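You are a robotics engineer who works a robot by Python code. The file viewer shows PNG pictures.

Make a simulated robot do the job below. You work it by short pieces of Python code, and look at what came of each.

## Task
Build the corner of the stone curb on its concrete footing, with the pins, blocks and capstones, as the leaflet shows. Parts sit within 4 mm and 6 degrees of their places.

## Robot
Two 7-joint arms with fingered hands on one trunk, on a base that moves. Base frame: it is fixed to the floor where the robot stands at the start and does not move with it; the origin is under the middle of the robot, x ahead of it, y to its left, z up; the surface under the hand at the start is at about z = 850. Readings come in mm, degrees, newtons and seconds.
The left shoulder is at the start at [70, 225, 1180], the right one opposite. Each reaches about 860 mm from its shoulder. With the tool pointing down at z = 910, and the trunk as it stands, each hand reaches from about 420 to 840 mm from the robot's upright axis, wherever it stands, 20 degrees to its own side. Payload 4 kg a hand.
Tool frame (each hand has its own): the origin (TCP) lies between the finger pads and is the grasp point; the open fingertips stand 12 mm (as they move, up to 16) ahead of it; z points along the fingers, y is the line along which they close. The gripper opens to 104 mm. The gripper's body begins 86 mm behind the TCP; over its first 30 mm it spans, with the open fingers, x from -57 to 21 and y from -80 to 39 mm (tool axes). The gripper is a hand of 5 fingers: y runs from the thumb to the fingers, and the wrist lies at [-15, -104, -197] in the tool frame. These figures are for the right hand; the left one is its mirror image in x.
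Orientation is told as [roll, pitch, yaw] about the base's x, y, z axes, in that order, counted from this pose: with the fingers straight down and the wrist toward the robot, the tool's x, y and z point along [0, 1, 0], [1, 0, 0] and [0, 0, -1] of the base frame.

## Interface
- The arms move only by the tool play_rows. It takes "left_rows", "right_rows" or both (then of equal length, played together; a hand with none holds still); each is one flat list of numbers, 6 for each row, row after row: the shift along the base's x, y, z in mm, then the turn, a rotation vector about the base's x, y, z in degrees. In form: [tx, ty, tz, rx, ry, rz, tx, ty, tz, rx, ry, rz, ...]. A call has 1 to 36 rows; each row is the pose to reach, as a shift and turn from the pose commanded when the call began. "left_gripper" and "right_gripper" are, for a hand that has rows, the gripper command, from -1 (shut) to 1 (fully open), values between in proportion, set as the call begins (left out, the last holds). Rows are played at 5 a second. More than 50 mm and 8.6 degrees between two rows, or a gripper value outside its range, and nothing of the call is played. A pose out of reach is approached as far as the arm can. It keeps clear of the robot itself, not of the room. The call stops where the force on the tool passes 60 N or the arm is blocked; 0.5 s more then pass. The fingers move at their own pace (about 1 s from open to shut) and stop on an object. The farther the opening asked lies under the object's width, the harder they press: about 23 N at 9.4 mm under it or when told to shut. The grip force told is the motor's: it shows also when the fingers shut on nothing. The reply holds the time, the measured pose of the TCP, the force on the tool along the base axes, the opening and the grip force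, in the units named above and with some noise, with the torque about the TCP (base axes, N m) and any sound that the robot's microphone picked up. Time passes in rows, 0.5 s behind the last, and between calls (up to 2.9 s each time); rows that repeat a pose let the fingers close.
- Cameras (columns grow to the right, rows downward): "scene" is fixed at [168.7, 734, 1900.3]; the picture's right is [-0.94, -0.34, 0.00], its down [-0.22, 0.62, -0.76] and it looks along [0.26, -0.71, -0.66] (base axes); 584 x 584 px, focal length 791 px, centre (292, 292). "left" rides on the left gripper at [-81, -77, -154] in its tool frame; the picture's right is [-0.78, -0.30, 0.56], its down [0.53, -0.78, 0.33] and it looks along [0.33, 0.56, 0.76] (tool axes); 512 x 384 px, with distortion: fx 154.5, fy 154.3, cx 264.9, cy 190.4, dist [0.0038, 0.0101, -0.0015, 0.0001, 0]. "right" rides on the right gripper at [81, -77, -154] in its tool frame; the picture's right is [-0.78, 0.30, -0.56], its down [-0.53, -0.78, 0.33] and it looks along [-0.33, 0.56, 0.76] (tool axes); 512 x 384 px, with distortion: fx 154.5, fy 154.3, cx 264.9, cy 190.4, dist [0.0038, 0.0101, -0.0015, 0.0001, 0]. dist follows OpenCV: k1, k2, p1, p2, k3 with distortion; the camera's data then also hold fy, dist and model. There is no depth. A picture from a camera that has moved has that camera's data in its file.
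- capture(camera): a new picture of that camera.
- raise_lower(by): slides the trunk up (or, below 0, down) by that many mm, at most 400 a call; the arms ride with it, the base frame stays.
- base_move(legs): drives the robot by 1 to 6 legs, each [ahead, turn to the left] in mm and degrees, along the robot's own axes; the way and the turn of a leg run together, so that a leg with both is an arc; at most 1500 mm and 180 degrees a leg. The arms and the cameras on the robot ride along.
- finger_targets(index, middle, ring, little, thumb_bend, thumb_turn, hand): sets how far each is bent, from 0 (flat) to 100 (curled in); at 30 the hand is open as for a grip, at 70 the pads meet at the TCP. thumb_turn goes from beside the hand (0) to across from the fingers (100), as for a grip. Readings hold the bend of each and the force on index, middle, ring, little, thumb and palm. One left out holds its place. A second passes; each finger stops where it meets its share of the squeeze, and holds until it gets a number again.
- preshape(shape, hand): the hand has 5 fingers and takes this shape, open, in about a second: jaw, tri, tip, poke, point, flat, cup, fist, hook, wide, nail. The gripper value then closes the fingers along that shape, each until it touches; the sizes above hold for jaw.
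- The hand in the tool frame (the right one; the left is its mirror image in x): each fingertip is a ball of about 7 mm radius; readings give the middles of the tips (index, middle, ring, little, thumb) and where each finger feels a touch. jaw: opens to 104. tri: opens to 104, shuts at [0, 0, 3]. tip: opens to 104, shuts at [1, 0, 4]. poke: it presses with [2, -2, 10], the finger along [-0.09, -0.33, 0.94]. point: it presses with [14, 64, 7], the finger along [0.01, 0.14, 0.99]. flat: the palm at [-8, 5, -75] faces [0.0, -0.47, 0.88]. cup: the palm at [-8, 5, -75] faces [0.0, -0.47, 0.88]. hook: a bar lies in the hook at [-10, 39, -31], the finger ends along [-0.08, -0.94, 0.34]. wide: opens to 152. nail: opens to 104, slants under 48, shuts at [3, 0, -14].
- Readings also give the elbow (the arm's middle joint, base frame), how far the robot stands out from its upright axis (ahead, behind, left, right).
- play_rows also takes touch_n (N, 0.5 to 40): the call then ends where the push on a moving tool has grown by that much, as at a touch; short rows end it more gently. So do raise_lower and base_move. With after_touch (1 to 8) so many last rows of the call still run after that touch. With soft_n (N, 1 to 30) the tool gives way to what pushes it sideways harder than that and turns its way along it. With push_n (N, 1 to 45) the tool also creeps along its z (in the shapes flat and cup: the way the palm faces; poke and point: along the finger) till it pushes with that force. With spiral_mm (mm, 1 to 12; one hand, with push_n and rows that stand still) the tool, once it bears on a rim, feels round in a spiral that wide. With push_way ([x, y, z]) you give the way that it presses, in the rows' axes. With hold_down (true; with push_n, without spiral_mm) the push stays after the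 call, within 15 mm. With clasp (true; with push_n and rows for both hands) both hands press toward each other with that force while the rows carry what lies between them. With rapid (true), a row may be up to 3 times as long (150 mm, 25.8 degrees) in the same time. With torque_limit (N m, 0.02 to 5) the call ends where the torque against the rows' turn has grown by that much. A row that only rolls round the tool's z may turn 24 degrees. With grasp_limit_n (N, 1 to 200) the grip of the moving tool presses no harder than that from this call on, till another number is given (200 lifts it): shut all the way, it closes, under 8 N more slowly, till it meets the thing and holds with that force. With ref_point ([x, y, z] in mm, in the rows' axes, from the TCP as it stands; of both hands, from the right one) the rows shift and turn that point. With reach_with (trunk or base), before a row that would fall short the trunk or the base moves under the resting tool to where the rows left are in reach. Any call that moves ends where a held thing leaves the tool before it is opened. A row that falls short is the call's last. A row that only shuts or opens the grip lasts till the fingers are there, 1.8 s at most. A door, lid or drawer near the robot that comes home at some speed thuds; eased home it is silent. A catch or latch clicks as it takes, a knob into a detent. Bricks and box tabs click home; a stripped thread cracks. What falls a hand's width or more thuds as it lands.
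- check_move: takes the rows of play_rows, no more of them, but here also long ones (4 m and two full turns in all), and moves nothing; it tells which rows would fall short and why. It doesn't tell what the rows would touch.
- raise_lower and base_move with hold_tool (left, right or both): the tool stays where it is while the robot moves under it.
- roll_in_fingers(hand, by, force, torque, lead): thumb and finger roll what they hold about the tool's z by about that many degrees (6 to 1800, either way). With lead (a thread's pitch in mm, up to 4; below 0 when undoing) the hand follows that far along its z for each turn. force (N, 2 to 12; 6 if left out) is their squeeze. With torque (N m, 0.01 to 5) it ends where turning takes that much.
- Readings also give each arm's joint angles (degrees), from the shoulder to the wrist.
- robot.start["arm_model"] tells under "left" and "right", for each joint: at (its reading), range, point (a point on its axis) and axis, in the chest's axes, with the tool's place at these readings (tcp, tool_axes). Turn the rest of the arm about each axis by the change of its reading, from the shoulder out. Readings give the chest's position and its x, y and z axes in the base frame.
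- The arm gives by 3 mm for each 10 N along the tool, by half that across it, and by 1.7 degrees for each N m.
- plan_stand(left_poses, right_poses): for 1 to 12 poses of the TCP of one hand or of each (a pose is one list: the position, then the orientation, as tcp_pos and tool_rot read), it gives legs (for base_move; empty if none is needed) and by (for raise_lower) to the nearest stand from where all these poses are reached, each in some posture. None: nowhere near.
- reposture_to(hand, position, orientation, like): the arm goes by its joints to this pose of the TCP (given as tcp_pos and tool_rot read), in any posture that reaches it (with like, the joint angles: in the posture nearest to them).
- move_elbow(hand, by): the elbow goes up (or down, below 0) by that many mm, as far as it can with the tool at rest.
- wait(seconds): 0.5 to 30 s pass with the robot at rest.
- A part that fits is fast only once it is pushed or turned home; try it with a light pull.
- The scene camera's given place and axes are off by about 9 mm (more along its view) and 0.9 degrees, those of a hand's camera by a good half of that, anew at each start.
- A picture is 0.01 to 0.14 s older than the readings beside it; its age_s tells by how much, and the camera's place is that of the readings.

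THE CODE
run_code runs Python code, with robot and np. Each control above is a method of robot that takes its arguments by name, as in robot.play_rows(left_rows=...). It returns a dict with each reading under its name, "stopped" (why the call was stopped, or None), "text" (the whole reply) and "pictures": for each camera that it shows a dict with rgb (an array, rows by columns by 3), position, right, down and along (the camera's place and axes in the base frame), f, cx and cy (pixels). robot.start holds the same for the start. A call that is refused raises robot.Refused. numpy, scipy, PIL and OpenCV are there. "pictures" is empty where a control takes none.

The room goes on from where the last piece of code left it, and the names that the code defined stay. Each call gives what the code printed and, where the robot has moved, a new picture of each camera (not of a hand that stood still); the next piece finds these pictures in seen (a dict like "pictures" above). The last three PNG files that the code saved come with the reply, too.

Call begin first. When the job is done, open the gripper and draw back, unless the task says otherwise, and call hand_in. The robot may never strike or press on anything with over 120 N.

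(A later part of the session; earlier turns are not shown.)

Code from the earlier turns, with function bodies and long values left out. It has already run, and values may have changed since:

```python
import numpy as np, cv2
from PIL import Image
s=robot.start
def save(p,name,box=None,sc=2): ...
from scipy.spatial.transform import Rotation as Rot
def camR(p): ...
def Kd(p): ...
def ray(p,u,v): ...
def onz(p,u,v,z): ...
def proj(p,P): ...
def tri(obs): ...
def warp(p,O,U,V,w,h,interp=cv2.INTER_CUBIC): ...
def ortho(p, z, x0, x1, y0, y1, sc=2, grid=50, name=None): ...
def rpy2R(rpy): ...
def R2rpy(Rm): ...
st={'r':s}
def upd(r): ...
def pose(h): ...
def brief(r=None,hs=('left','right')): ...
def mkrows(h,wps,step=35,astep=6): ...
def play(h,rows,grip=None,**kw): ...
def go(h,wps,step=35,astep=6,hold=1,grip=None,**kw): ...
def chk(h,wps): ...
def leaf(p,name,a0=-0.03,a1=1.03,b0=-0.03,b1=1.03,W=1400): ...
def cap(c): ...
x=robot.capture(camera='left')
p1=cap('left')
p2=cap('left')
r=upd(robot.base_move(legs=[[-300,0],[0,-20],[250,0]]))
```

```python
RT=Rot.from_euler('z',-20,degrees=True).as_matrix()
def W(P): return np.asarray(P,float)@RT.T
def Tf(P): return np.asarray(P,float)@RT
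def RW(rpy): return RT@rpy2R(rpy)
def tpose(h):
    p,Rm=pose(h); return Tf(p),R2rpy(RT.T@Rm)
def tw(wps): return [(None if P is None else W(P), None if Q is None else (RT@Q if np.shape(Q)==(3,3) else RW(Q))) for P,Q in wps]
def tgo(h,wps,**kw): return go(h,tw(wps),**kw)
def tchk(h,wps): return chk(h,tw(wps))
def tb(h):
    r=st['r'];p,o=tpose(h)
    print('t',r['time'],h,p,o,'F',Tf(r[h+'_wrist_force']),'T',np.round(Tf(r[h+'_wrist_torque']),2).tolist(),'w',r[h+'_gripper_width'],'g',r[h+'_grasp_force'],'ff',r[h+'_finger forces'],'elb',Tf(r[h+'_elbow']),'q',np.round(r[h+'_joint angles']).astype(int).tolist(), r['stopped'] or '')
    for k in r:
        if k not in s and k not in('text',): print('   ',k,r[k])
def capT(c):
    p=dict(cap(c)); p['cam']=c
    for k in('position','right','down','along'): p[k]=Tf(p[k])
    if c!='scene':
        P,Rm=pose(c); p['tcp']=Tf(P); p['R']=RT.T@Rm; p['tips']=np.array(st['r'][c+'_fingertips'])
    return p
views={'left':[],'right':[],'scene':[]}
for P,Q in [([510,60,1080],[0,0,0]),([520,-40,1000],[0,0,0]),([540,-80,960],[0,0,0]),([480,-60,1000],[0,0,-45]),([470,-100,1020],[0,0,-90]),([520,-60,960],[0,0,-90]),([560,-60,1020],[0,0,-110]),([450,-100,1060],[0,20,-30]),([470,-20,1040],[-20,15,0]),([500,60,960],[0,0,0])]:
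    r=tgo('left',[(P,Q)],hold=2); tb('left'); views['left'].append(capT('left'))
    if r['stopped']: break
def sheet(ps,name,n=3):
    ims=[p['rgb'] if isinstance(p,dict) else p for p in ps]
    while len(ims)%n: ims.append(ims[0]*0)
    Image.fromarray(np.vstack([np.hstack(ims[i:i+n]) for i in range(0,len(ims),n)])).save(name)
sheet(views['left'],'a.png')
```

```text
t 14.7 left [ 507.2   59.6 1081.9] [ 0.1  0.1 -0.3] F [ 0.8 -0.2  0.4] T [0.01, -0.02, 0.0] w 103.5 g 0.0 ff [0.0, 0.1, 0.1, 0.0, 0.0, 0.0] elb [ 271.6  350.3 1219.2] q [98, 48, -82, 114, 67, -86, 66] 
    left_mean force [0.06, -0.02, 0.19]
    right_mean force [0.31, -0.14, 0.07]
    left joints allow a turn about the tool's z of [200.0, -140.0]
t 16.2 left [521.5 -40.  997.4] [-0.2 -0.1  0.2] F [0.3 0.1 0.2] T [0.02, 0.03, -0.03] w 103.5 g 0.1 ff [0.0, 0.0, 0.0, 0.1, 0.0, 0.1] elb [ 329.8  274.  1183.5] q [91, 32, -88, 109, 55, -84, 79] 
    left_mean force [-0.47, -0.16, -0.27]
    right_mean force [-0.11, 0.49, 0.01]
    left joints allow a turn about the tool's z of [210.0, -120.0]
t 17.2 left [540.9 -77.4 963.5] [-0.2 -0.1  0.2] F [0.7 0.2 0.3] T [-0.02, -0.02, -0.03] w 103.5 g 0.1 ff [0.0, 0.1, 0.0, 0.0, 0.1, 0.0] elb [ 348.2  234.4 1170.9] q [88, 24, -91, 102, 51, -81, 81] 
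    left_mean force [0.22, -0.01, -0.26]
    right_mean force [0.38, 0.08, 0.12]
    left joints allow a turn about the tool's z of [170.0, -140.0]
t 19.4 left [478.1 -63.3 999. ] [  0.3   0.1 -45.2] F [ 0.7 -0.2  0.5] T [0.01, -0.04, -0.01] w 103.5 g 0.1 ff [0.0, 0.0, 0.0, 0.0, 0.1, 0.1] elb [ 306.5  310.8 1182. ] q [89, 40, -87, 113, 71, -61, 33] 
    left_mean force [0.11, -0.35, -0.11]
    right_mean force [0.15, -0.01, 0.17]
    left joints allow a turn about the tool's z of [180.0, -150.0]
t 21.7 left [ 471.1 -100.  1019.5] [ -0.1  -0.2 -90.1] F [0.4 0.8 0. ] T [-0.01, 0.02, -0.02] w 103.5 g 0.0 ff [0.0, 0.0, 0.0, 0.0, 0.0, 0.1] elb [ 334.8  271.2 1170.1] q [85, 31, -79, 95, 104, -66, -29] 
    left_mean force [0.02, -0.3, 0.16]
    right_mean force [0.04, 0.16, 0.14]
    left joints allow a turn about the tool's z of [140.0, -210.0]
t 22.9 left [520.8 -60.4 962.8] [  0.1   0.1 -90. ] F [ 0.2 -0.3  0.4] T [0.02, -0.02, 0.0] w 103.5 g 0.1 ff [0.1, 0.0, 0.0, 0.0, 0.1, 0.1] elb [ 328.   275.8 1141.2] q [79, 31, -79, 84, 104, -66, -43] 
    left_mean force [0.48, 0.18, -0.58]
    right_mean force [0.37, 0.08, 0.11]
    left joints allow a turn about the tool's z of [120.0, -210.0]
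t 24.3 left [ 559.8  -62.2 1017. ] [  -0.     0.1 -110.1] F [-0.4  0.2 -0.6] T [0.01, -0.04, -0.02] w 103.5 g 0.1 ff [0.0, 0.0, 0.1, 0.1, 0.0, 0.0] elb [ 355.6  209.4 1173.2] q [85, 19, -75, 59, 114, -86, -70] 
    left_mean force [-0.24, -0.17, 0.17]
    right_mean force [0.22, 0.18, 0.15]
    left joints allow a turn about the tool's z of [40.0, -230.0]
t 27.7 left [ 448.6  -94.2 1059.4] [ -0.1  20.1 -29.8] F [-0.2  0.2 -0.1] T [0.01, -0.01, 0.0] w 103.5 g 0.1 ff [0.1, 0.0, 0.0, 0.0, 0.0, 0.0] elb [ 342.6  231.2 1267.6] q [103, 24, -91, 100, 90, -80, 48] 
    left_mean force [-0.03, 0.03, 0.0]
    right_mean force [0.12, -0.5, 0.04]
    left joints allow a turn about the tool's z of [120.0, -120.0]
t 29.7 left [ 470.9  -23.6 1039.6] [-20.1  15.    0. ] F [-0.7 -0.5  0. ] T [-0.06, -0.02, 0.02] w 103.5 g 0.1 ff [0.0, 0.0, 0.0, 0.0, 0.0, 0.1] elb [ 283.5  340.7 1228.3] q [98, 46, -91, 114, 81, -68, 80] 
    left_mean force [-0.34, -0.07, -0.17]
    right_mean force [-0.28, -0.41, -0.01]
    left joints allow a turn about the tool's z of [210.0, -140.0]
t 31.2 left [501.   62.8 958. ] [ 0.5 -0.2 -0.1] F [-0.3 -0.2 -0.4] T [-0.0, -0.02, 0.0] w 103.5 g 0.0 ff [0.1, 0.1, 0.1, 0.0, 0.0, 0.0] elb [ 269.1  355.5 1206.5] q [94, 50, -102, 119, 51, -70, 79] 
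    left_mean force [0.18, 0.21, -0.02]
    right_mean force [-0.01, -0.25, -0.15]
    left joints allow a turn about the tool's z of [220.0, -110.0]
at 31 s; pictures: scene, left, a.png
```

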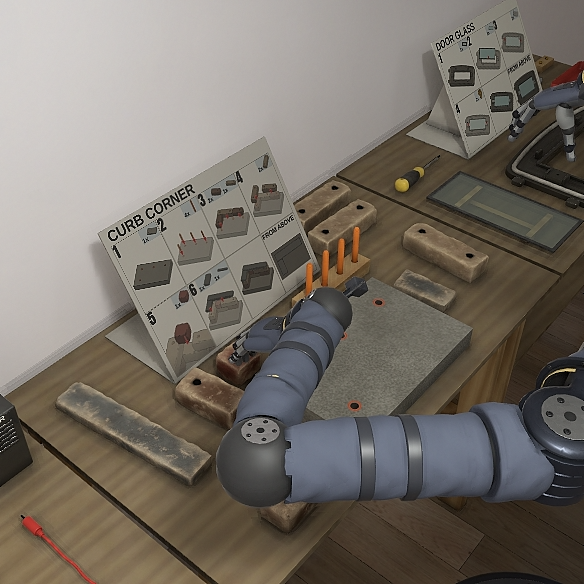

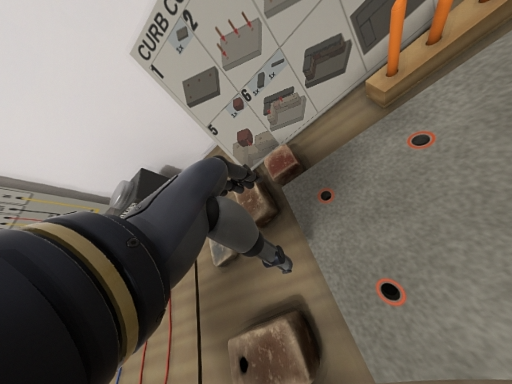

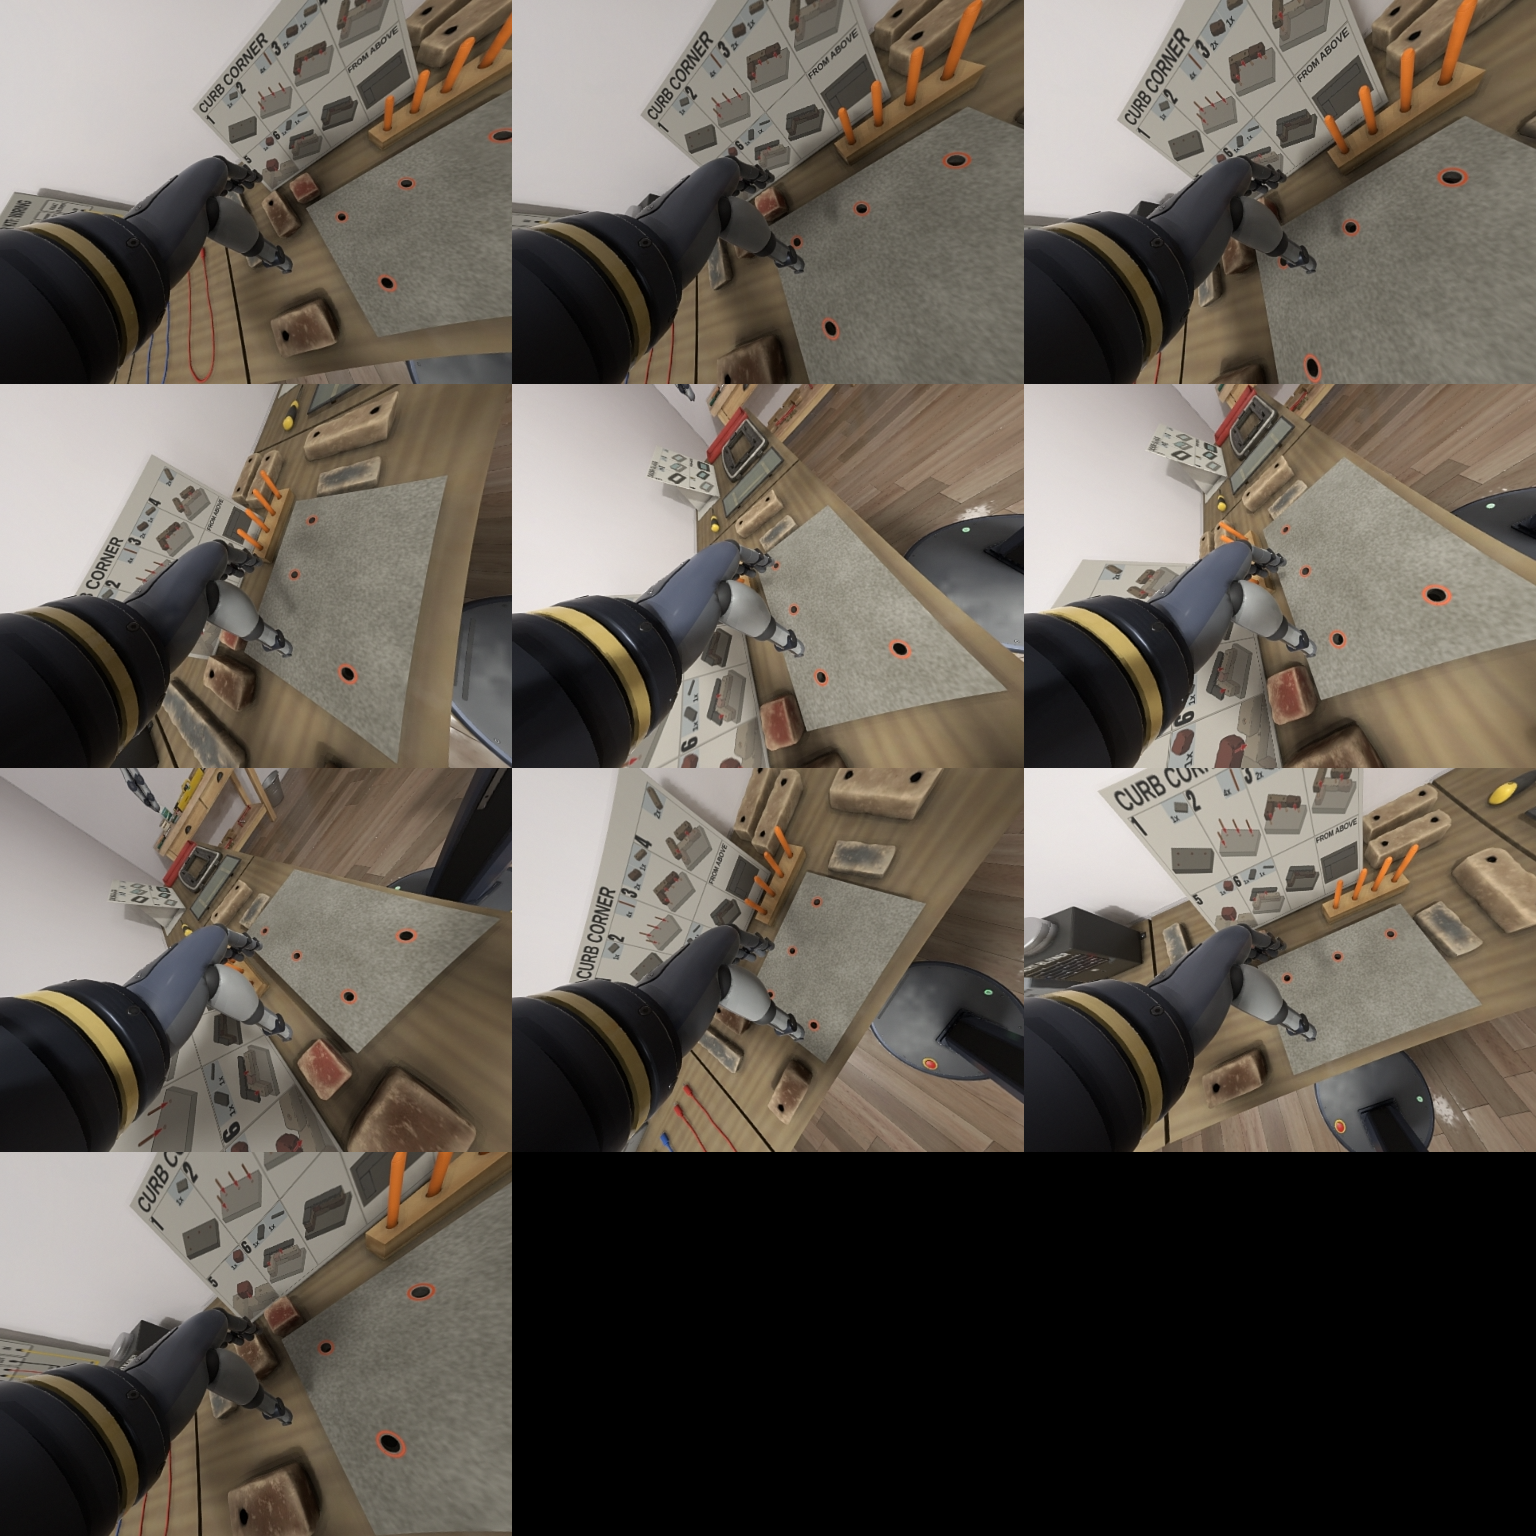

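```python
def tb(h):
    r=st['r'];p,o=tpose(h)
    f=r.get(h+'_mean force')
    print('t',r['time'],h,p,o,'F',Tf(r[h+'_wrist_force']) if f is None else ('m',np.round(Tf(f),1).tolist()),'T',np.round(Tf(r[h+'_wrist_torque']),2).tolist(),'w',r[h+'_gripper_width'],'g',r[h+'_grasp_force'],'ff',r[h+'_finger forces'],'q',np.round(r[h+'_joint angles']).astype(int).tolist(),'ch',r['chest position'][2], r['stopped'] or '')
    for k in r:
        if k not in s and 'mean force' not in k and 'joints allow' not in k: print('   ',k,r[k])
def wait(t=0.5): return upd(robot.wait(seconds=t))
tb('left');wait();tb('left');wait(1);tb('left')
tgo('left',[([500,100,1060],[0,0,0]),([480,330,1080],[0,0,0])]); tb('left')
views['left'].append(capT('left'))
for P,Q in [([510,-330,1080],[0,0,0]),([520,-230,1000],[0,0,0]),([530,-170,980],[0,0,0]),([480,-190,1000],[0,0,45]),([470,-130,1020],[0,0,90]),([520,-170,970],[0,0,90]),([450,-130,1060],[0,20,30]),([470,-220,1040],[20,15,0]),([500,-290,980],[0,0,0]),([540,-330,1040],[0,0,-25])]:
    r=tgo('right',[(P,Q)],hold=2); tb('right'); wait(); tb('right'); views['right'].append(capT('right'))
    if r['stopped']: break
sheet(views['right'],'a.png')
```

```text
t 31.2 left [501.   62.8 958. ] [ 0.5 -0.2 -0.1] F ('m', [0.1, 0.3, -0.0]) T [-0.0, -0.02, 0.0] w 103.5 g 0.0 ff [0.1, 0.1, 0.1, 0.0, 0.0, 0.0] q [94, 50, -102, 119, 51, -70, 79] ch 1195.3 
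t 31.7 left [501.   62.7 957.9] [ 0.5 -0.1 -0.1] F ('m', [-0.0, 0.2, 0.0]) T [0.05, -0.01, 0.02] w 103.5 g 0.1 ff [0.0, 0.0, 0.0, 0.0, 0.0, 0.0] q [94, 49, -102, 119, 51, -70, 79] ch 1195.3 
t 32.7 left [501.   62.7 957.9] [ 0.3 -0.1 -0.1] F ('m', [0.2, -0.1, -0.3]) T [0.0, 0.0, -0.03] w 103.5 g 0.1 ff [0.1, 0.0, 0.1, 0.0, 0.1, 0.0] q [94, 49, -102, 119, 51, -70, 79] ch 1195.3 
t 35.6 left [ 479.5  326.6 1084.4] [ 0.   0.  -0.1] F [ 0.4 -0.5  1.1] T [0.04, -0.01, -0.02] w 103.5 g 0.0 ff [0.0, 0.0, 0.0, 0.0, 0.1, 0.0] q [110, 84, -95, 107, 81, -69, 25] ch 1193.9 
t 38.0 right [ 507.9 -328.9 1080.9] [-0.2  0.   0.1] F ('m', [0.3, 0.2, -0.4]) T [0.02, 0.02, -0.01] w 103.8 g 0.1 ff [0.0, 0.0, 0.0, 0.0, 0.0, 0.0] q [63, 44, -39, 115, 52, -103, 46] ch 1195.1 
t 38.5 right [ 508.2 -328.8 1081.3] [-0.1 -0.1  0.1] F ('m', [-0.0, -0.0, 0.1]) T [0.01, 0.04, 0.05] w 103.8 g 0.1 ff [0.0, 0.1, 0.0, 0.2, 0.1, 0.0] q [63, 44, -39, 115, 52, -103, 46] ch 1195.1 
t 39.9 right [ 518.2 -232.8  999.9] [-0.1 -0.1  0.1] F ('m', [-0.3, 0.3, -0.1]) T [-0.01, -0.03, 0.0] w 103.8 g 0.1 ff [0.0, 0.0, 0.0, 0.1, 0.0, 0.0] q [58, 32, -50, 113, 37, -100, 54] ch 1195.5 
t 40.4 right [ 518.2 -232.7  999.9] [-0.1 -0.1  0.1] F ('m', [-0.2, -0.1, -0.1]) T [0.01, 0.0, 0.01] w 103.8 g 0.1 ff [0.0, 0.0, 0.1, 0.1, 0.0, 0.0] q [58, 32, -50, 113, 37, -100, 54] ch 1195.5 
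t 41.3 right [ 532.5 -170.   978.3] [-0.1  0.1 -0.4] F ('m', [0.5, 0.3, -0.2]) T [0.02, -0.02, -0.03] w 103.8 g 0.1 ff [0.1, 0.0, 0.0, 0.1, 0.0, 0.0] q [60, 22, -56, 106, 32, -99, 58] ch 1194.2 
t 41.8 right [ 532.6 -169.8  978.3] [ 0.   0.  -0.4] F ('m', [0.5, -0.1, -0.3]) T [-0.02, -0.02, -0.02] w 103.8 g 0.1 ff [0.1, 0.1, 0.1, 0.0, 0.1, 0.0] q [60, 22, -56, 106, 32, -99, 58] ch 1194.2 
t 43.9 right [ 480.9 -187.7 1002. ] [ 0.   0.1 45.3] F ('m', [-0.1, 0.2, -0.0]) T [0.03, 0.03, 0.02] w 103.8 g 0.0 ff [0.0, 0.1, 0.0, 0.1, 0.0, 0.0] q [58, 35, -48, 113, 62, -83, 16] ch 1193.0 
t 44.4 right [ 481.  -187.6 1001.8] [ 0.   0.1 45.2] F ('m', [-0.1, 0.0, -0.3]) T [-0.02, 0.02, 0.04] w 103.8 g 0.0 ff [0.0, 0.0, 0.0, 0.0, 0.1, 0.0] q [58, 35, -48, 113, 61, -83, 16] ch 1193.0 
t 46.5 right [ 470.6 -131.7 1017.3] [ 0.4  0.2 89.9] F ('m', [-0.2, 0.3, 0.2]) T [-0.03, -0.01, -0.01] w 103.8 g 0.1 ff [0.0, 0.0, 0.0, 0.1, 0.0, 0.1] q [65, 24, -50, 96, 86, -87, -29] ch 1194.8 
t 47.0 right [ 470.6 -131.9 1017.3] [ 0.4  0.2 89.8] F ('m', [0.1, 0.2, 0.3]) T [0.01, 0.01, 0.02] w 103.8 g 0.1 ff [0.1, 0.0, 0.0, 0.0, 0.1, 0.0] q [64, 25, -50, 96, 86, -87, -29] ch 1194.8 
t 48.2 right [ 518.8 -170.   970.4] [-0.1 -0.1 89.9] F ('m', [0.3, -0.4, 0.2]) T [-0.03, -0.05, 0.02] w 103.8 g 0.0 ff [0.0, 0.0, 0.0, 0.0, 0.0, 0.0] q [62, 26, -50, 85, 86, -85, -43] ch 1194.8 
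t 48.7 right [ 519.  -170.1  970.5] [-0.1 -0.1 89.9] F ('m', [-0.0, -0.5, 0.1]) T [-0.02, -0.04, 0.0] w 103.8 g 0.2 ff [0.0, 0.1, 0.1, 0.0, 0.1, 0.1] q [62, 26, -50, 85, 86, -85, -43] ch 1194.8 
t 51.6 right [ 449.6 -128.5 1061.2] [-0.1 20.1 30.2] F ('m', [0.0, 0.1, -0.1]) T [0.04, -0.06, 0.0] w 103.8 g 0.0 ff [0.0, 0.0, 0.1, 0.0, 0.0, 0.0] q [81, 20, -64, 101, 73, -102, 43] ch 1197.0 
t 52.1 right [ 449.4 -128.3 1061.4] [-0.1 20.  30.3] F ('m', [-0.1, 0.5, 0.1]) T [0.01, 0.0, 0.01] w 103.8 g 0.1 ff [0.0, 0.1, 0.0, 0.1, 0.0, 0.0] q [81, 20, -64, 101, 73, -102, 43] ch 1197.0 
t 54.2 right [ 470.2 -221.7 1040.3] [20.  14.9 -0.2] F ('m', [0.2, -0.2, 0.2]) T [-0.0, 0.01, 0.0] w 103.8 g 0.1 ff [0.0, 0.0, 0.0, 0.0, 0.1, 0.1] q [68, 43, -53, 114, 70, -90, 70] ch 1197.3 
t 54.7 right [ 470.2 -221.8 1040.3] [20.  15.  -0.1] F ('m', [-0.2, -0.1, 0.4]) T [-0.02, -0.01, -0.01] w 103.8 g 0.1 ff [0.0, 0.0, 0.0, 0.0, 0.0, 0.0] q [68, 43, -53, 114, 70, -90, 70] ch 1197.3 
t 56.3 right [ 500.9 -289.   979. ] [ 0.2 -0.1 -0.1] F ('m', [0.4, -0.3, 0.2]) T [-0.0, 0.03, -0.01] w 103.8 g 0.0 ff [0.1, 0.1, 0.0, 0.0, 0.0, 0.0] q [64, 48, -63, 119, 46, -87, 61] ch 1197.3 
t 56.8 right [ 500.7 -289.4  978.9] [ 0.2 -0.1 -0.1] F ('m', [0.0, -0.1, 0.2]) T [0.04, -0.04, -0.04] w 103.8 g 0.1 ff [0.1, 0.0, 0.0, 0.0, 0.0, 0.0] q [64, 48, -63, 119, 46, -87, 61] ch 1197.3 
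t 58.4 right [ 540.  -327.9 1042.5] [  0.2   0.2 -24.6] F ('m', [-0.1, -1.0, 0.1]) T [0.02, 0.02, 0.02] w 103.8 g 0.1 ff [0.0, 0.0, 0.1, 0.1, 0.1, 0.0] q [74, 43, -61, 109, 46, -104, 74] ch 1195.1 
t 58.9 right [ 540.  -327.7 1042.4] [  0.1   0.  -24.5] F ('m', [-0.1, 0.3, 0.3]) T [-0.01, -0.0, -0.01] w 103.8 g 0.1 ff [0.1, 0.1, 0.0, 0.0, 0.1, 0.0] q [74, 43, -61, 109, 46, -104, 74] ch 1195.1
at 59 s; pictures: scene, right, left, a.png
```

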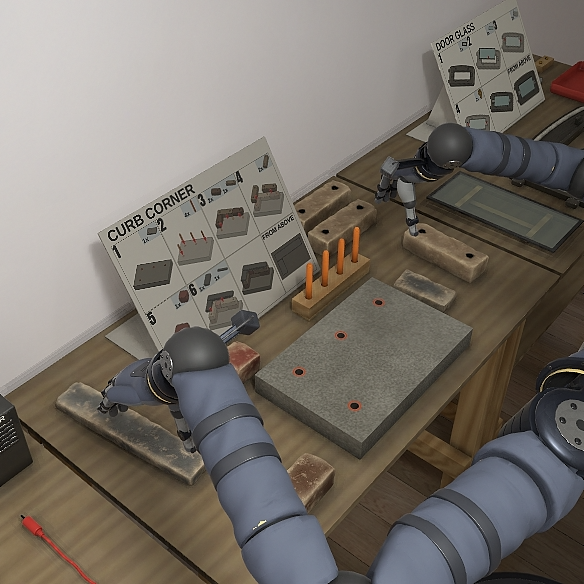

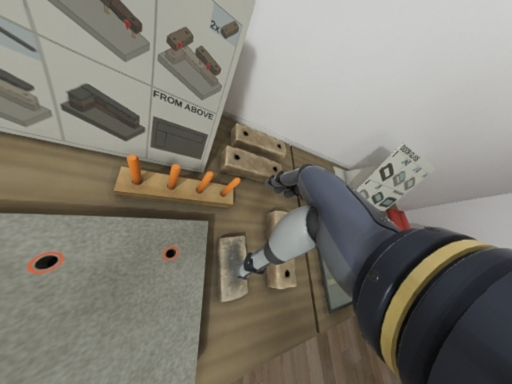

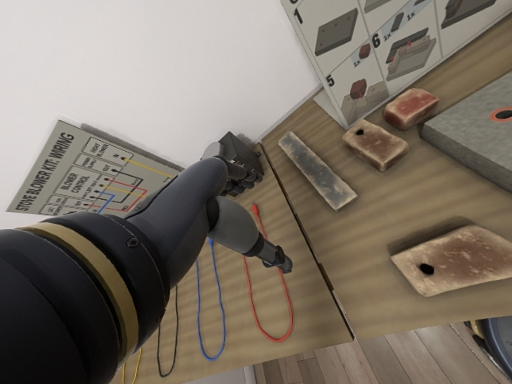

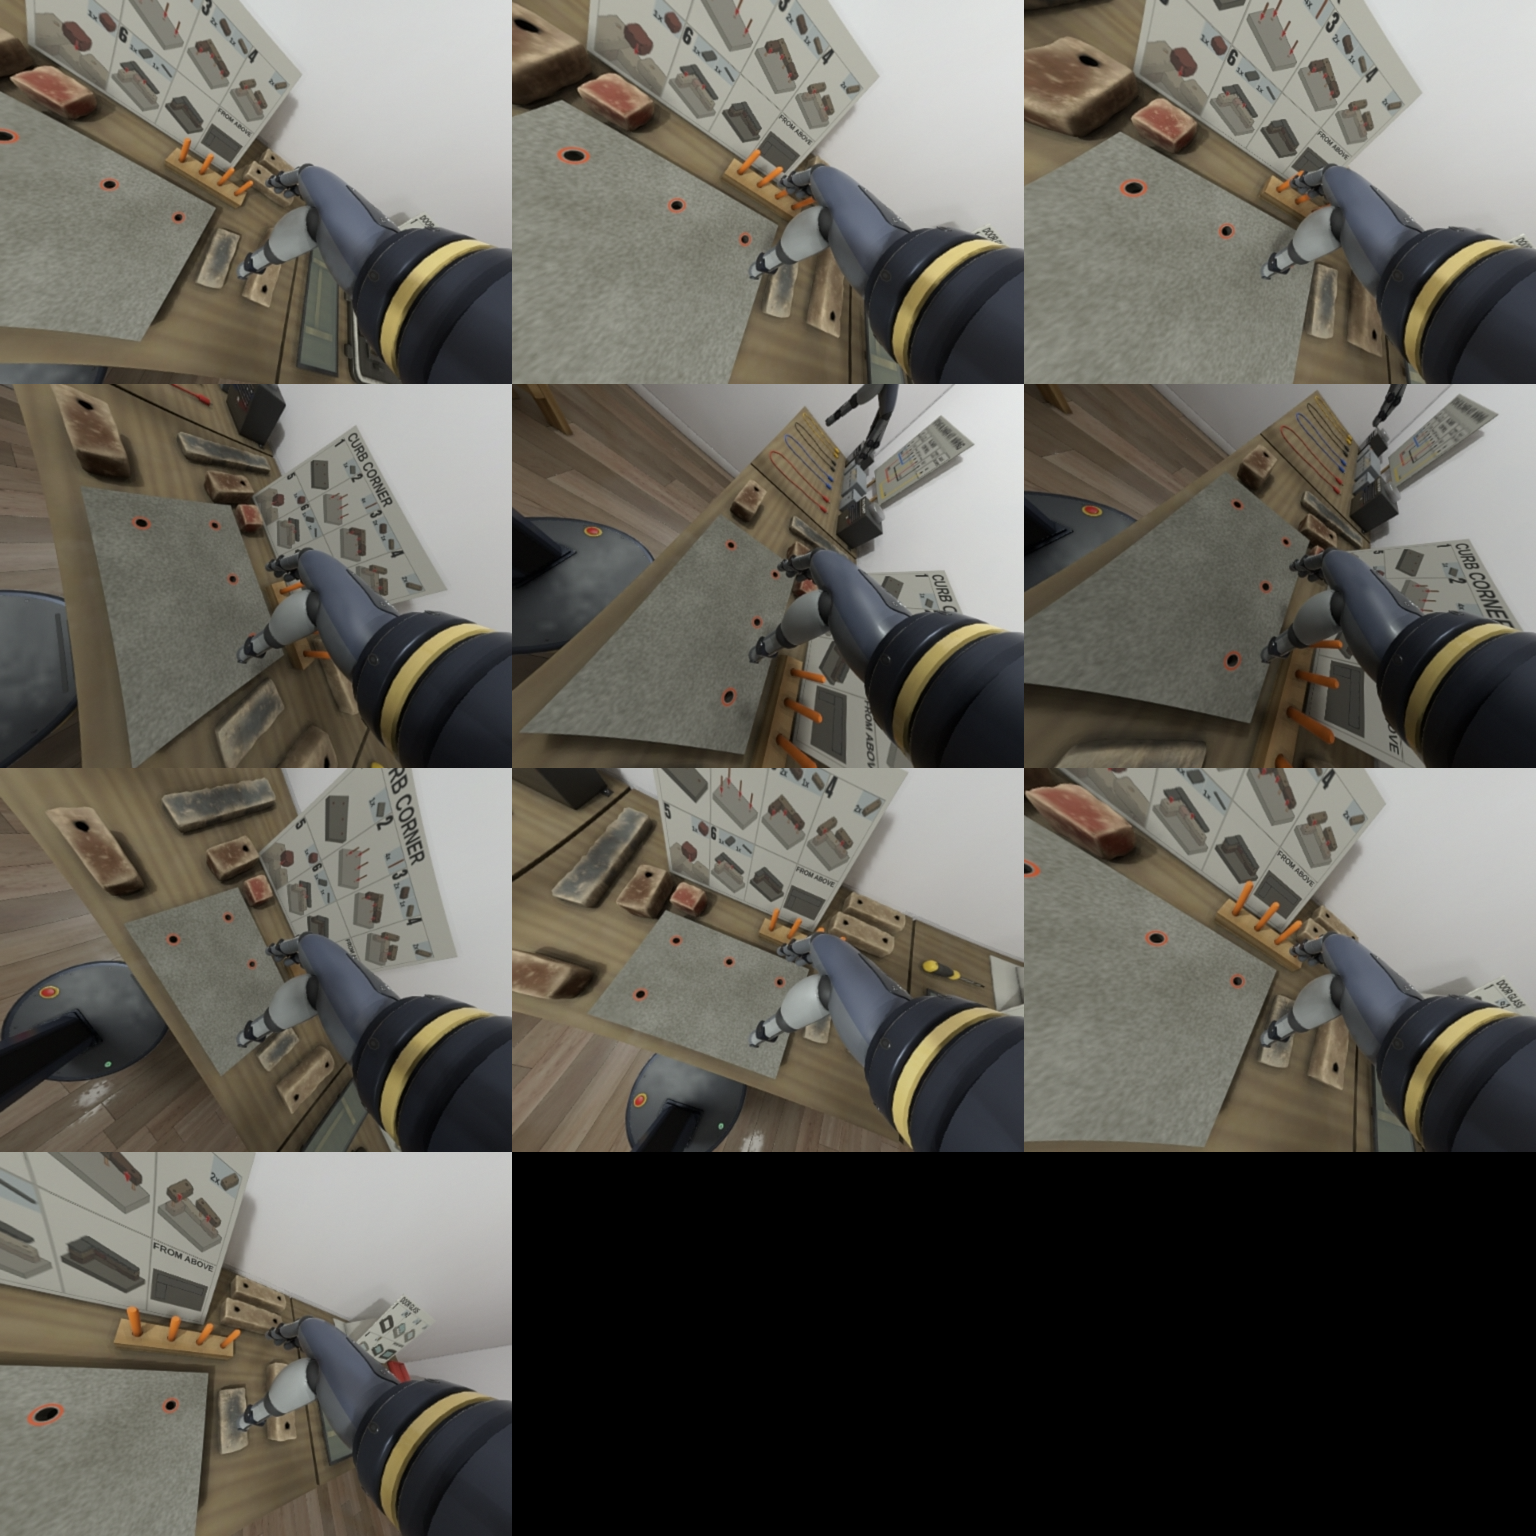

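```python
from scipy.optimize import least_squares
from scipy import ndimage as ndi
views['scene']=[capT('scene')]
H=np.array([[513,-4,877],[513,-123,877],[513,-244,877],[391,-2,877.]])
corr={'left':np.zeros(6),'right':np.zeros(6),'scene':np.zeros(6)}
def fix(p,c=None):
    c=corr[p['cam']] if c is None else c
    q=dict(p); Rm=camR(p)
    U,_,Vt=np.linalg.svd(Rm); Rm=U@Vt
    q['position']=p['position']+Rm.T@c[:3]
    R2=Rot.from_rotvec(np.radians(c[3:6])).as_matrix()@Rm
    q['right'],q['down'],q['along']=R2
    return q
def ring(p,C,half=26,sc=4):
    n=2*half*sc
    uv=proj(p,C)
    hh,ww=p['rgb'].shape[:2]
    if not(10<uv[0]<ww-10 and 10<uv[1]<hh-10): return None
    im=warp(p,C+[half,half,0],[0,-1/sc,0],[-1/sc,0,0],n,n).astype(float)
    red=(im[...,0]-im[...,1])/(im.sum(-1).mean()/3+10)
    red=np.clip(red-np.median(red),0,None)
    yy,xx=np.mgrid[-14*sc:14*sc+1,-14*sc:14*sc+1]/sc; rr=np.hypot(xx,yy)
    k=np.exp(-((rr-9.5)/2)**2).astype(np.float32)
    m=cv2.matchTemplate(red.astype(np.float32),k,cv2.TM_CCOEFF_NORMED)
    i,j=np.unravel_index(m.argmax(),m.shape)
    if m.max()<0.7 or min(i,j)<1 or max(i,j)>m.shape[0]-2: return None
    di=0.5*(m[i-1,j]-m[i+1,j])/(m[i-1,j]-2*m[i,j]+m[i+1,j]);dj=0.5*(m[i,j-1]-m[i,j+1])/(m[i,j-1]-2*m[i,j]+m[i,j+1])
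    P=C+[half-(i+di)/sc-14,half-(j+dj)/sc-14,0]
    return proj(p,P),m.max(),im.astype(np.uint8)
def detect():
    obs=[];ims=[]
    for c in views:
        for vi,p in enumerate(views[c]):
            q=fix(p)
            for k in range(4):
                o=ring(q,H[k])
                if o: obs.append((c,vi,k,o[0],o[1])); ims.append(o[2])
    return obs,ims
def ba(obs):
    global H
    def res(x):
        cc={'left':x[:6],'right':x[6:12],'scene':x[12:18]};Hh=x[18:].reshape(4,3)
        o=[(proj(fix(views[c][vi],cc[c]),Hh[k])-uv)/0.3 for c,vi,k,uv,_ in obs]
        return np.r_[np.ravel(o),x[:3]/4,x[3:6]/0.5,x[6:9]/4,x[9:12]/0.5,x[12:15]/9,x[15:18]/0.9]
    x0=np.r_[corr['left'],corr['right'],corr['scene'],H.ravel()]
    f=least_squares(res,x0,loss='soft_l1')
    x=f.x; corr.update(left=x[:6],right=x[6:12],scene=x[12:18]);H=x[18:].reshape(4,3)
    e=res(x)[:2*len(obs)].reshape(-1,2)*0.3
    print(len(obs),'rms',np.sqrt((e**2).mean()),'max',np.abs(e).max())
    print({k:np.round(v,2).tolist() for k,v in corr.items()});print(np.round(H,2).tolist())
    sd=np.sqrt(np.diag(np.linalg.inv(f.jac.T@f.jac)));print(np.round(sd,2).tolist())
    return e
obs,ims=detect();e=ba(obs);obs,ims=detect();e=ba(obs)
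sheet([cv2.resize(i,(104,104)) for i in ims],'a.png',12)
print([np.linalg.norm(H[a]-H[b]).round(2) for a,b in[(0,1),(1,2),(0,3)]])
```

```text
54 rms 0.43941764700159874 max 1.7705122160093654
{'left': [-2.78, 4.47, -3.35, 0.35, -0.51, -0.55], 'right': [5.04, 0.67, -7.0, -0.23, 0.17, -0.55], 'scene': [5.46, -5.63, 8.69, -0.18, -0.08, 0.27]}
[[508.37, -4.37, 896.48], [508.3, -124.02, 896.1], [508.59, -243.76, 895.39], [388.57, -4.36, 896.12]]
[0.88, 0.72, 0.63, 0.12, 0.15, 0.12, 0.97, 1.0, 0.62, 0.15, 0.15, 0.12, 7.88, 7.98, 6.67, 0.32, 0.3, 0.33, 0.3, 0.27, 0.9, 0.28, 0.24, 0.96, 0.45, 0.33, 1.46, 0.26, 0.25, 0.81]
68 rms 0.41221533400963617 max 1.7795990358391125
{'left': [-2.44, 4.28, -3.34, 0.39, -0.45, -0.59], 'right': [4.96, 0.77, -7.24, -0.26, 0.15, -0.56], 'scene': [7.18, -6.61, 11.1, -0.14, -0.02, 0.21]}
[[508.23, -4.49, 896.93], [508.29, -123.99, 896.19], [508.66, -243.79, 894.99], [388.62, -4.44, 896.48]]
[0.57, 0.57, 0.54, 0.1, 0.08, 0.07, 0.91, 0.97, 0.58, 0.14, 0.14, 0.11, 7.76, 8.05, 6.45, 0.32, 0.3, 0.32, 0.23, 0.22, 0.73, 0.22, 0.18, 0.78, 0.27, 0.3, 0.9, 0.22, 0.2, 0.75]
[np.float64(119.5), np.float64(119.8), np.float64(119.61)]
at 59 s; pictures: a.png
```

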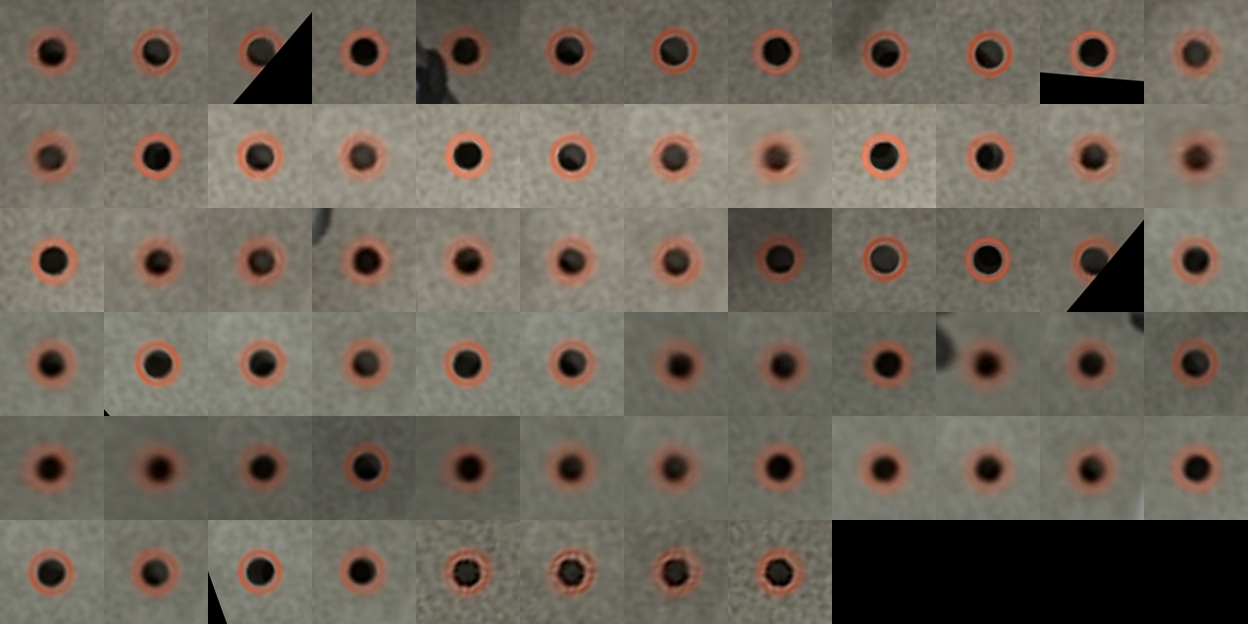

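```python
for o,ee in zip(obs,e): print(o[0][0],o[1],o[2],np.round(o[3]).astype(int).tolist(),round(float(o[4]),2),np.round(ee,2).tolist(),end=' | ')
print()
def holes(x):
    a=np.radians(x[3]);Rz=np.array([[np.cos(a),-np.sin(a),0],[np.sin(a),np.cos(a),0],[0,0,1]])
    return x[:3]+np.array([[0,0,0],[0,-120,0],[0,-240,0],[-120,0,0.]])@Rz.T
def ba2(cams,intr=False):
    ob=[o for o in obs if o[0] in cams and o[4]>0.8]
    keys=sorted(set((o[0],o[1]) for o in ob))
    nc=len(cams)
    def res(x):
        Hh=holes(x[:4]);out=[]
        C=x[4:4+9*nc].reshape(nc,9);D=x[4+9*nc:].reshape(-1,6)
        for ki,(c,vi) in enumerate(keys):
            cc=C[cams.index(c)]
            q=fix(views[c][vi],cc[:6]+D[ki]);q['f']=q['f']*(1+cc[6]/100);q['fy']=q['fy']*(1+cc[6]/100);q['cx']=q['cx']+cc[7];q['cy']=q['cy']+cc[8]
            for o in ob:
                if (o[0],o[1])==(c,vi): out.append((proj(q,Hh[o[2]])-o[3])/0.15)
        pr=np.array([4,4,6,.5,.5,.5]+([1,1,1] if intr else [.01,.3,.3]))
        return np.r_[np.ravel(out),(C/pr).ravel(),(D/np.array([.25,.25,.25,.07,.07,.07])).ravel()]
    x0=np.r_[H[0],0,np.concatenate([np.r_[corr[c],0,0,0] for c in cams]),np.zeros(6*len(keys))]
    f=least_squares(res,x0,loss='soft_l1');x=f.x
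    sd=np.sqrt(np.diag(np.linalg.inv(f.jac.T@f.jac)))
    print(cams,intr,'cost',round(f.cost,1),len(ob),np.round(x[:4+9*nc],2).tolist(),'\n   sd',np.round(sd[:13],2).tolist())
    return x
for cams in(['left'],['right'],['left','right']):
    for i in(False,True): x=ba2(cams,i)
```

```text
l 0 0 [341, 216] 0.92 [0.08, -0.03] | l 0 1 [406, 183] 0.95 [0.07, 0.01] | l 0 2 [502, 135] 0.74 [0.27, 0.24] | l 0 3 [387, 283] 0.97 [0.03, -0.06] | l 1 0 [284, 242] 0.93 [0.85, -0.02] | l 1 1 [349, 208] 0.97 [1.15, -0.05] | l 1 2 [444, 160] 0.97 [1.18, -0.08] | l 1 3 [318, 328] 0.97 [1.29, -0.12] | l 2 1 [326, 227] 0.97 [-0.7, -0.16] | l 2 2 [427, 177] 0.97 [-1.78, -0.16] | l 2 3 [288, 367] 0.97 [-0.32, -0.37] | l 3 1 [294, 190] 0.9 [-0.27, -0.01] | l 3 2 [311, 136] 0.86 [-0.2, -0.02] | l 3 3 [347, 289] 0.98 [-0.18, 0.16] | l 4 0 [309, 293] 0.96 [-0.07, -0.19] | l 4 1 [281, 225] 0.89 [-0.1, -0.23] | l 4 3 [387, 264] 0.98 [0.22, -0.27] | l 5 0 [313, 255] 0.98 [-0.36, 0.01] | l 5 1 [281, 187] 0.91 [-0.35, -0.15] | l 5 2 [261, 145] 0.79 [-0.4, -0.05] | l 5 3 [412, 210] 0.98 [-0.03, -0.1] | l 6 0 [348, 228] 0.96 [0.33, 0.31] | l 6 1 [296, 187] 0.88 [0.24, 0.38] | l 6 2 [264, 162] 0.76 [0.26, 0.38] | l 6 3 [406, 167] 0.96 [0.41, 0.33] | l 7 1 [280, 182] 0.86 [-0.44, 0.27] | l 7 2 [304, 134] 0.89 [-0.45, 0.2] | l 7 3 [301, 257] 0.89 [-0.42, 0.3] | l 8 0 [263, 210] 0.88 [-0.0, -0.1] | l 8 1 [313, 188] 0.89 [-0.01, -0.24] | l 8 2 [366, 165] 0.89 [-0.48, -0.28] | l 9 0 [325, 195] 0.97 [0.28, 0.22] | l 9 1 [420, 139] 0.97 [0.0, 0.47] | l 9 3 [390, 291] 0.97 [0.42, 0.14] | l 10 0 [503, 114] 0.71 [-0.21, -0.01] | r 0 1 [109, 184] 0.94 [0.27, 0.14] | r 0 2 [178, 217] 0.9 [0.01, 0.12] | r 1 0 [62, 155] 0.97 [-0.96, -0.27] | r 1 1 [165, 205] 0.96 [-0.99, -0.16] | r 1 2 [233, 239] 0.92 [-0.77, -0.01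] | r 2 0 [110, 187] 0.97 [0.53, 0.32] | r 2 1 [202, 230] 0.96 [-0.16, 0.29] | r 3 0 [215, 141] 0.84 [-0.03, -0.68] | r 3 1 [233, 195] 0.87 [-0.07, -0.87] | r 3 3 [141, 138] 0.93 [-0.09, -0.92] | r 4 0 [263, 190] 0.77 [-0.04, 0.29] | r 4 1 [245, 238] 0.88 [-0.19, 0.11] | r 4 2 [217, 312] 0.96 [-0.55, 0.06] | r 4 3 [219, 161] 0.84 [-0.22, 0.51] | r 5 0 [262, 157] 0.77 [0.13, -0.35] | r 5 1 [242, 202] 0.9 [0.09, -0.81] | r 5 2 [208, 276] 0.97 [0.01, -1.46] | r 5 3 [213, 120] 0.84 [0.25, 0.09] | r 6 0 [228, 149] 0.85 [0.01, 0.37] | r 6 1 [252, 196] 0.81 [0.07, 0.27] | r 6 3 [173, 171] 0.91 [0.01, 0.26] | r 7 0 [164, 172] 0.86 [0.03, -0.02] | r 7 1 [217, 193] 0.86 [0.02, -0.18] | r 7 2 [267, 214] 0.85 [0.13, -0.26] | r 7 3 [128, 226] 0.92 [0.01, -0.15] | r 8 1 [132, 170] 0.97 [0.62, 0.11] | r 8 2 [213, 213] 0.94 [0.19, 0.06] | r 9 1 [46, 262] 0.98 [0.05, 0.18] | r 9 2 [170, 253] 0.96 [0.63, 0.27] | s 0 0 [299, 371] 0.93 [0.03, -0.07] | s 0 1 [340, 335] 0.91 [0.01, -0.0] | s 0 2 [378, 302] 0.89 [-0.09, 0.1] | s 0 3 [354, 405] 0.94 [0.05, -0.02] | 
['left'] False cost 18.3 31 [508.29, -4.64, 894.06, -0.14, -0.27, 5.53, -3.26, 0.12, -0.19, -0.65, -0.0, -0.04, -0.15] 
   sd [0.3, 0.29, 1.29, 0.15, 0.98, 0.72, 1.03, 0.12, 0.13, 0.14, 0.01, 0.23, 0.22]
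['left'] True cost 17.3 31 [508.28, -4.62, 894.45, -0.13, -0.37, 5.24, -2.68, 0.17, -0.22, -0.65, -0.38, 0.14, -0.14] 
   sd [0.3, 0.28, 1.3, 0.15, 0.97, 0.75, 1.21, 0.14, 0.16, 0.14, 0.3, 0.38, 0.3]
['right'] False cost 20.7 27 [508.93, -4.0, 894.91, 0.11, 3.71, -1.95, -5.93, 0.15, 0.08, -0.32, -0.0, -0.36, -0.06] 
   sd [0.66, 0.36, 1.24, 0.15, 1.18, 0.92, 1.01, 0.14, 0.14, 0.15, 0.01, 0.33, 0.24]
['right'] True cost 18.9 27 [508.97, -4.02, 895.13, 0.09, 3.17, -2.07, -4.5, 0.2, 0.18, -0.33, -0.51, -1.0, -0.01] 
   sd [0.69, 0.36, 1.26, 0.16, 1.21, 0.95, 1.34, 0.15, 0.15, 0.16, 0.37, 0.45, 0.36]
['left', 'right'] False cost 42.9 58 [508.31, -4.2, 894.76, 0.15, -0.74, 5.38, -3.72, 0.22, -0.12, -0.4, -0.0, -0.03, -0.11, 3.2, -1.54, -6.11, 0.12, 0.05, -0.28, -0.0, -0.4, -0.1] 
   sd [0.28, 0.23, 0.88, 0.09, 0.79, 0.65, 0.75, 0.1, 0.13, 0.09, 0.01, 0.23, 0.22]
['left', 'right'] True cost 39.8 58 [508.32, -4.22, 895.05, 0.14, -0.77, 5.12, -2.88, 0.27, -0.17, -0.42, -0.43, 0.19, -0.06, 2.7, -1.72, -4.78, 0.15, 0.15, -0.27, -0.49, -1.03, -0.09] 
   sd [0.28, 0.22, 0.88, 0.09, 0.78, 0.67, 1.08, 0.12, 0.16, 0.09, 0.3, 0.38, 0.3]
at 59 s; pictures: none, as the robot has not moved
```

```python
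ps=[]
for i in range(6):
    if i>=3: wait()
    ps.append(capT('right'))
for p in ps:
    print(np.round(p['position'],2).tolist(),np.round(Rot.from_matrix(camR(p)@camR(ps[0]).T).as_rotvec(degrees=True),2).tolist(),np.round(ring(fix(p),H[1])[0],2).tolist(),p['age_s'], np.round(p['R'].T@(p['position']-p['tcp']),2).tolist())
print(st['r']['text'])
```

```text
[504.2, -221.3, 1195.1] [-0.0, -0.0, -0.0] [46.13, 261.76] 0.033 [82.19, -76.72, -152.56]
[504.2, -221.3, 1195.1] [-0.0, -0.0, -0.0] [46.13, 261.76] 0.033 [82.19, -76.72, -152.56]
[504.2, -221.3, 1195.1] [-0.0, -0.0, -0.0] [46.14, 261.76] 0.033 [82.19, -76.72, -152.56]
[504.2, -221.3, 1195.0] [0.01, 0.0, 0.01] [46.11, 261.67] 0.044 [82.26, -76.64, -152.56]
[504.23, -221.39, 1195.0] [0.01, -0.0, 0.01] [46.01, 261.7] 0.023 [82.18, -76.57, -152.56]
[504.23, -221.39, 1195.0] [0.01, -0.0, 0.01] [46.0, 261.74] 0.034 [82.11, -76.65, -152.56]
time: 60.5
left_tcp_pos: [561.1, 141.8, 1084.2]
left_tool_rot: [-0.1, 0.0, -20.1]
left_wrist_force: [-0.3, -0.7, 0.5]
left_mean force: [-0.22, -0.49, 0.53]
left_wrist_torque: [-0.02, 0.0, 0.01]
left_gripper_width: 103.5
left_grasp_force: 0.1
left_shape: jaw
left_bend: [30.0, 30.0, 30.0, 30.0, 30.0, 97.0]
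left_finger forces: [0.0, 0.0, 0.0, 0.0, 0.1, 0.1]
left_fingertips: [[-6.6, 57.7, 3.5], [11.5, 58.5, 4.4], [27.8, 59.5, 0.0], [42.7, 57.1, -18.6], [-1.0, -59.3, 2.0]]
left_joint angles: [109.7, 84.3, -95.5, 107.3, 81.1, -69.1, 25.0]
left_elbow: [237.7, 385.7, 1208.3]
right_tcp_pos: [395.4, -492.6, 1042.3]
right_tool_rot: [0.1, 0.0, -44.5]
right_wrist_force: [0.9, 0.1, -0.4]
right_mean force: [-0.13, 0.16, 0.09]
right_wrist_torque: [-0.01, -0.02, 0.02]
right_gripper_width: 103.8
right_grasp_force: 0.0
right_shape: jaw
right_bend: [30.0, 30.0, 30.0, 30.0, 30.0, 97.0]
right_finger forces: [0.0, 0.0, 0.0, 0.0, 0.0, 0.0]
right_fingertips: [[6.6, 58.0, 3.4], [-10.6, 59.3, 4.1], [-28.5, 59.3, 0.0], [-43.1, 56.6, -18.9], [0.0, -59.1, 1.7]]
right_joint angles: [73.6, 43.0, -60.7, 108.7, 45.9, -103.8, 74.2]
right_elbow: [77.7, -605.1, 1134.2]
trunk travel left (down, up): [-690.0, 250.0]
robot x, y, heading: [-63.2, -82.6, -20.5]
stands out: [642.0, 270.0, 615.0, 514.0]
chest position: [-65.2, -87.1, 1195.1]
chest axes: [[0.9375, -0.3479, -0.0001], [0.3479, 0.9375, -0.0001], [0.0002, 0.0, 1.0]]
at 60 s; pictures: scene
```

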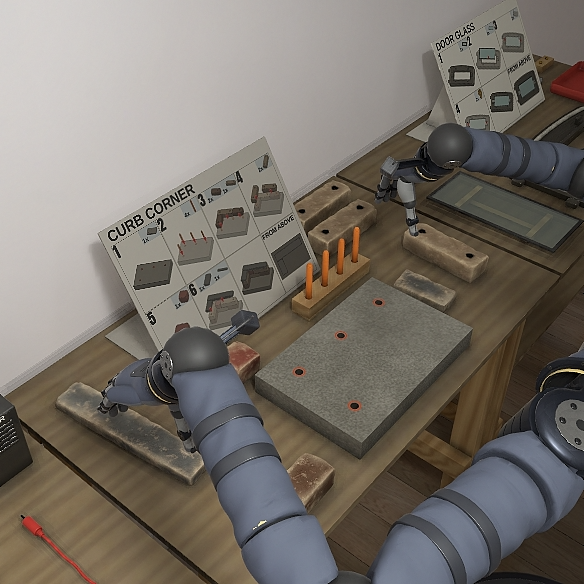

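```python
for c in('left','right'):
    M0=camR(views[c][0])@views[c][0]['R']
    for p in views[c]:
        M=camR(p)@p['R']
        print(c,np.round(p['R'].T@(p['position']-p['tcp']),2).tolist(),np.round(Rot.from_matrix(M@M0.T).as_rotvec(degrees=True),2).tolist())
```

```text
left [-80.06, -76.75, -153.01] [0.0, -0.0, -0.0]
left [-79.51, -77.37, -155.86] [0.1, 0.1, -0.03]
left [-82.19, -79.81, -153.05] [0.06, -0.0, -0.12]
left [-80.96, -77.93, -153.39] [0.05, 0.11, 0.06]
left [-81.08, -78.29, -153.83] [0.17, -0.04, 0.15]
left [-80.94, -77.77, -153.21] [0.13, -0.08, 0.03]
left [-82.46, -78.17, -154.36] [0.06, 0.01, 0.08]
left [-82.63, -76.86, -154.03] [0.09, 0.09, 0.06]
left [-80.34, -77.6, -154.72] [0.09, 0.02, -0.09]
left [-80.65, -77.21, -156.38] [0.02, -0.07, -0.01]
left [-82.78, -76.94, -153.9] [0.17, -0.15, -0.01]
right [80.83, -75.67, -153.77] [-0.0, 0.0, -0.0]
right [79.7, -75.26, -154.57] [-0.12, -0.18, -0.07]
right [81.46, -76.17, -155.2] [-0.21, -0.23, -0.11]
right [80.7, -77.12, -153.47] [-0.03, -0.26, -0.07]
right [81.71, -74.22, -155.88] [-0.15, -0.34, -0.01]
right [81.3, -76.54, -155.68] [-0.07, -0.3, -0.02]
right [80.04, -76.15, -155.14] [-0.11, -0.37, 0.03]
right [82.03, -76.33, -152.75] [-0.11, -0.35, -0.15]
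right [83.17, -75.97, -154.94] [-0.11, -0.23, -0.03]
right [82.19, -76.72, -152.56] [-0.02, -0.22, -0.12]
at 60 s; pictures: none, as the robot has not moved
```

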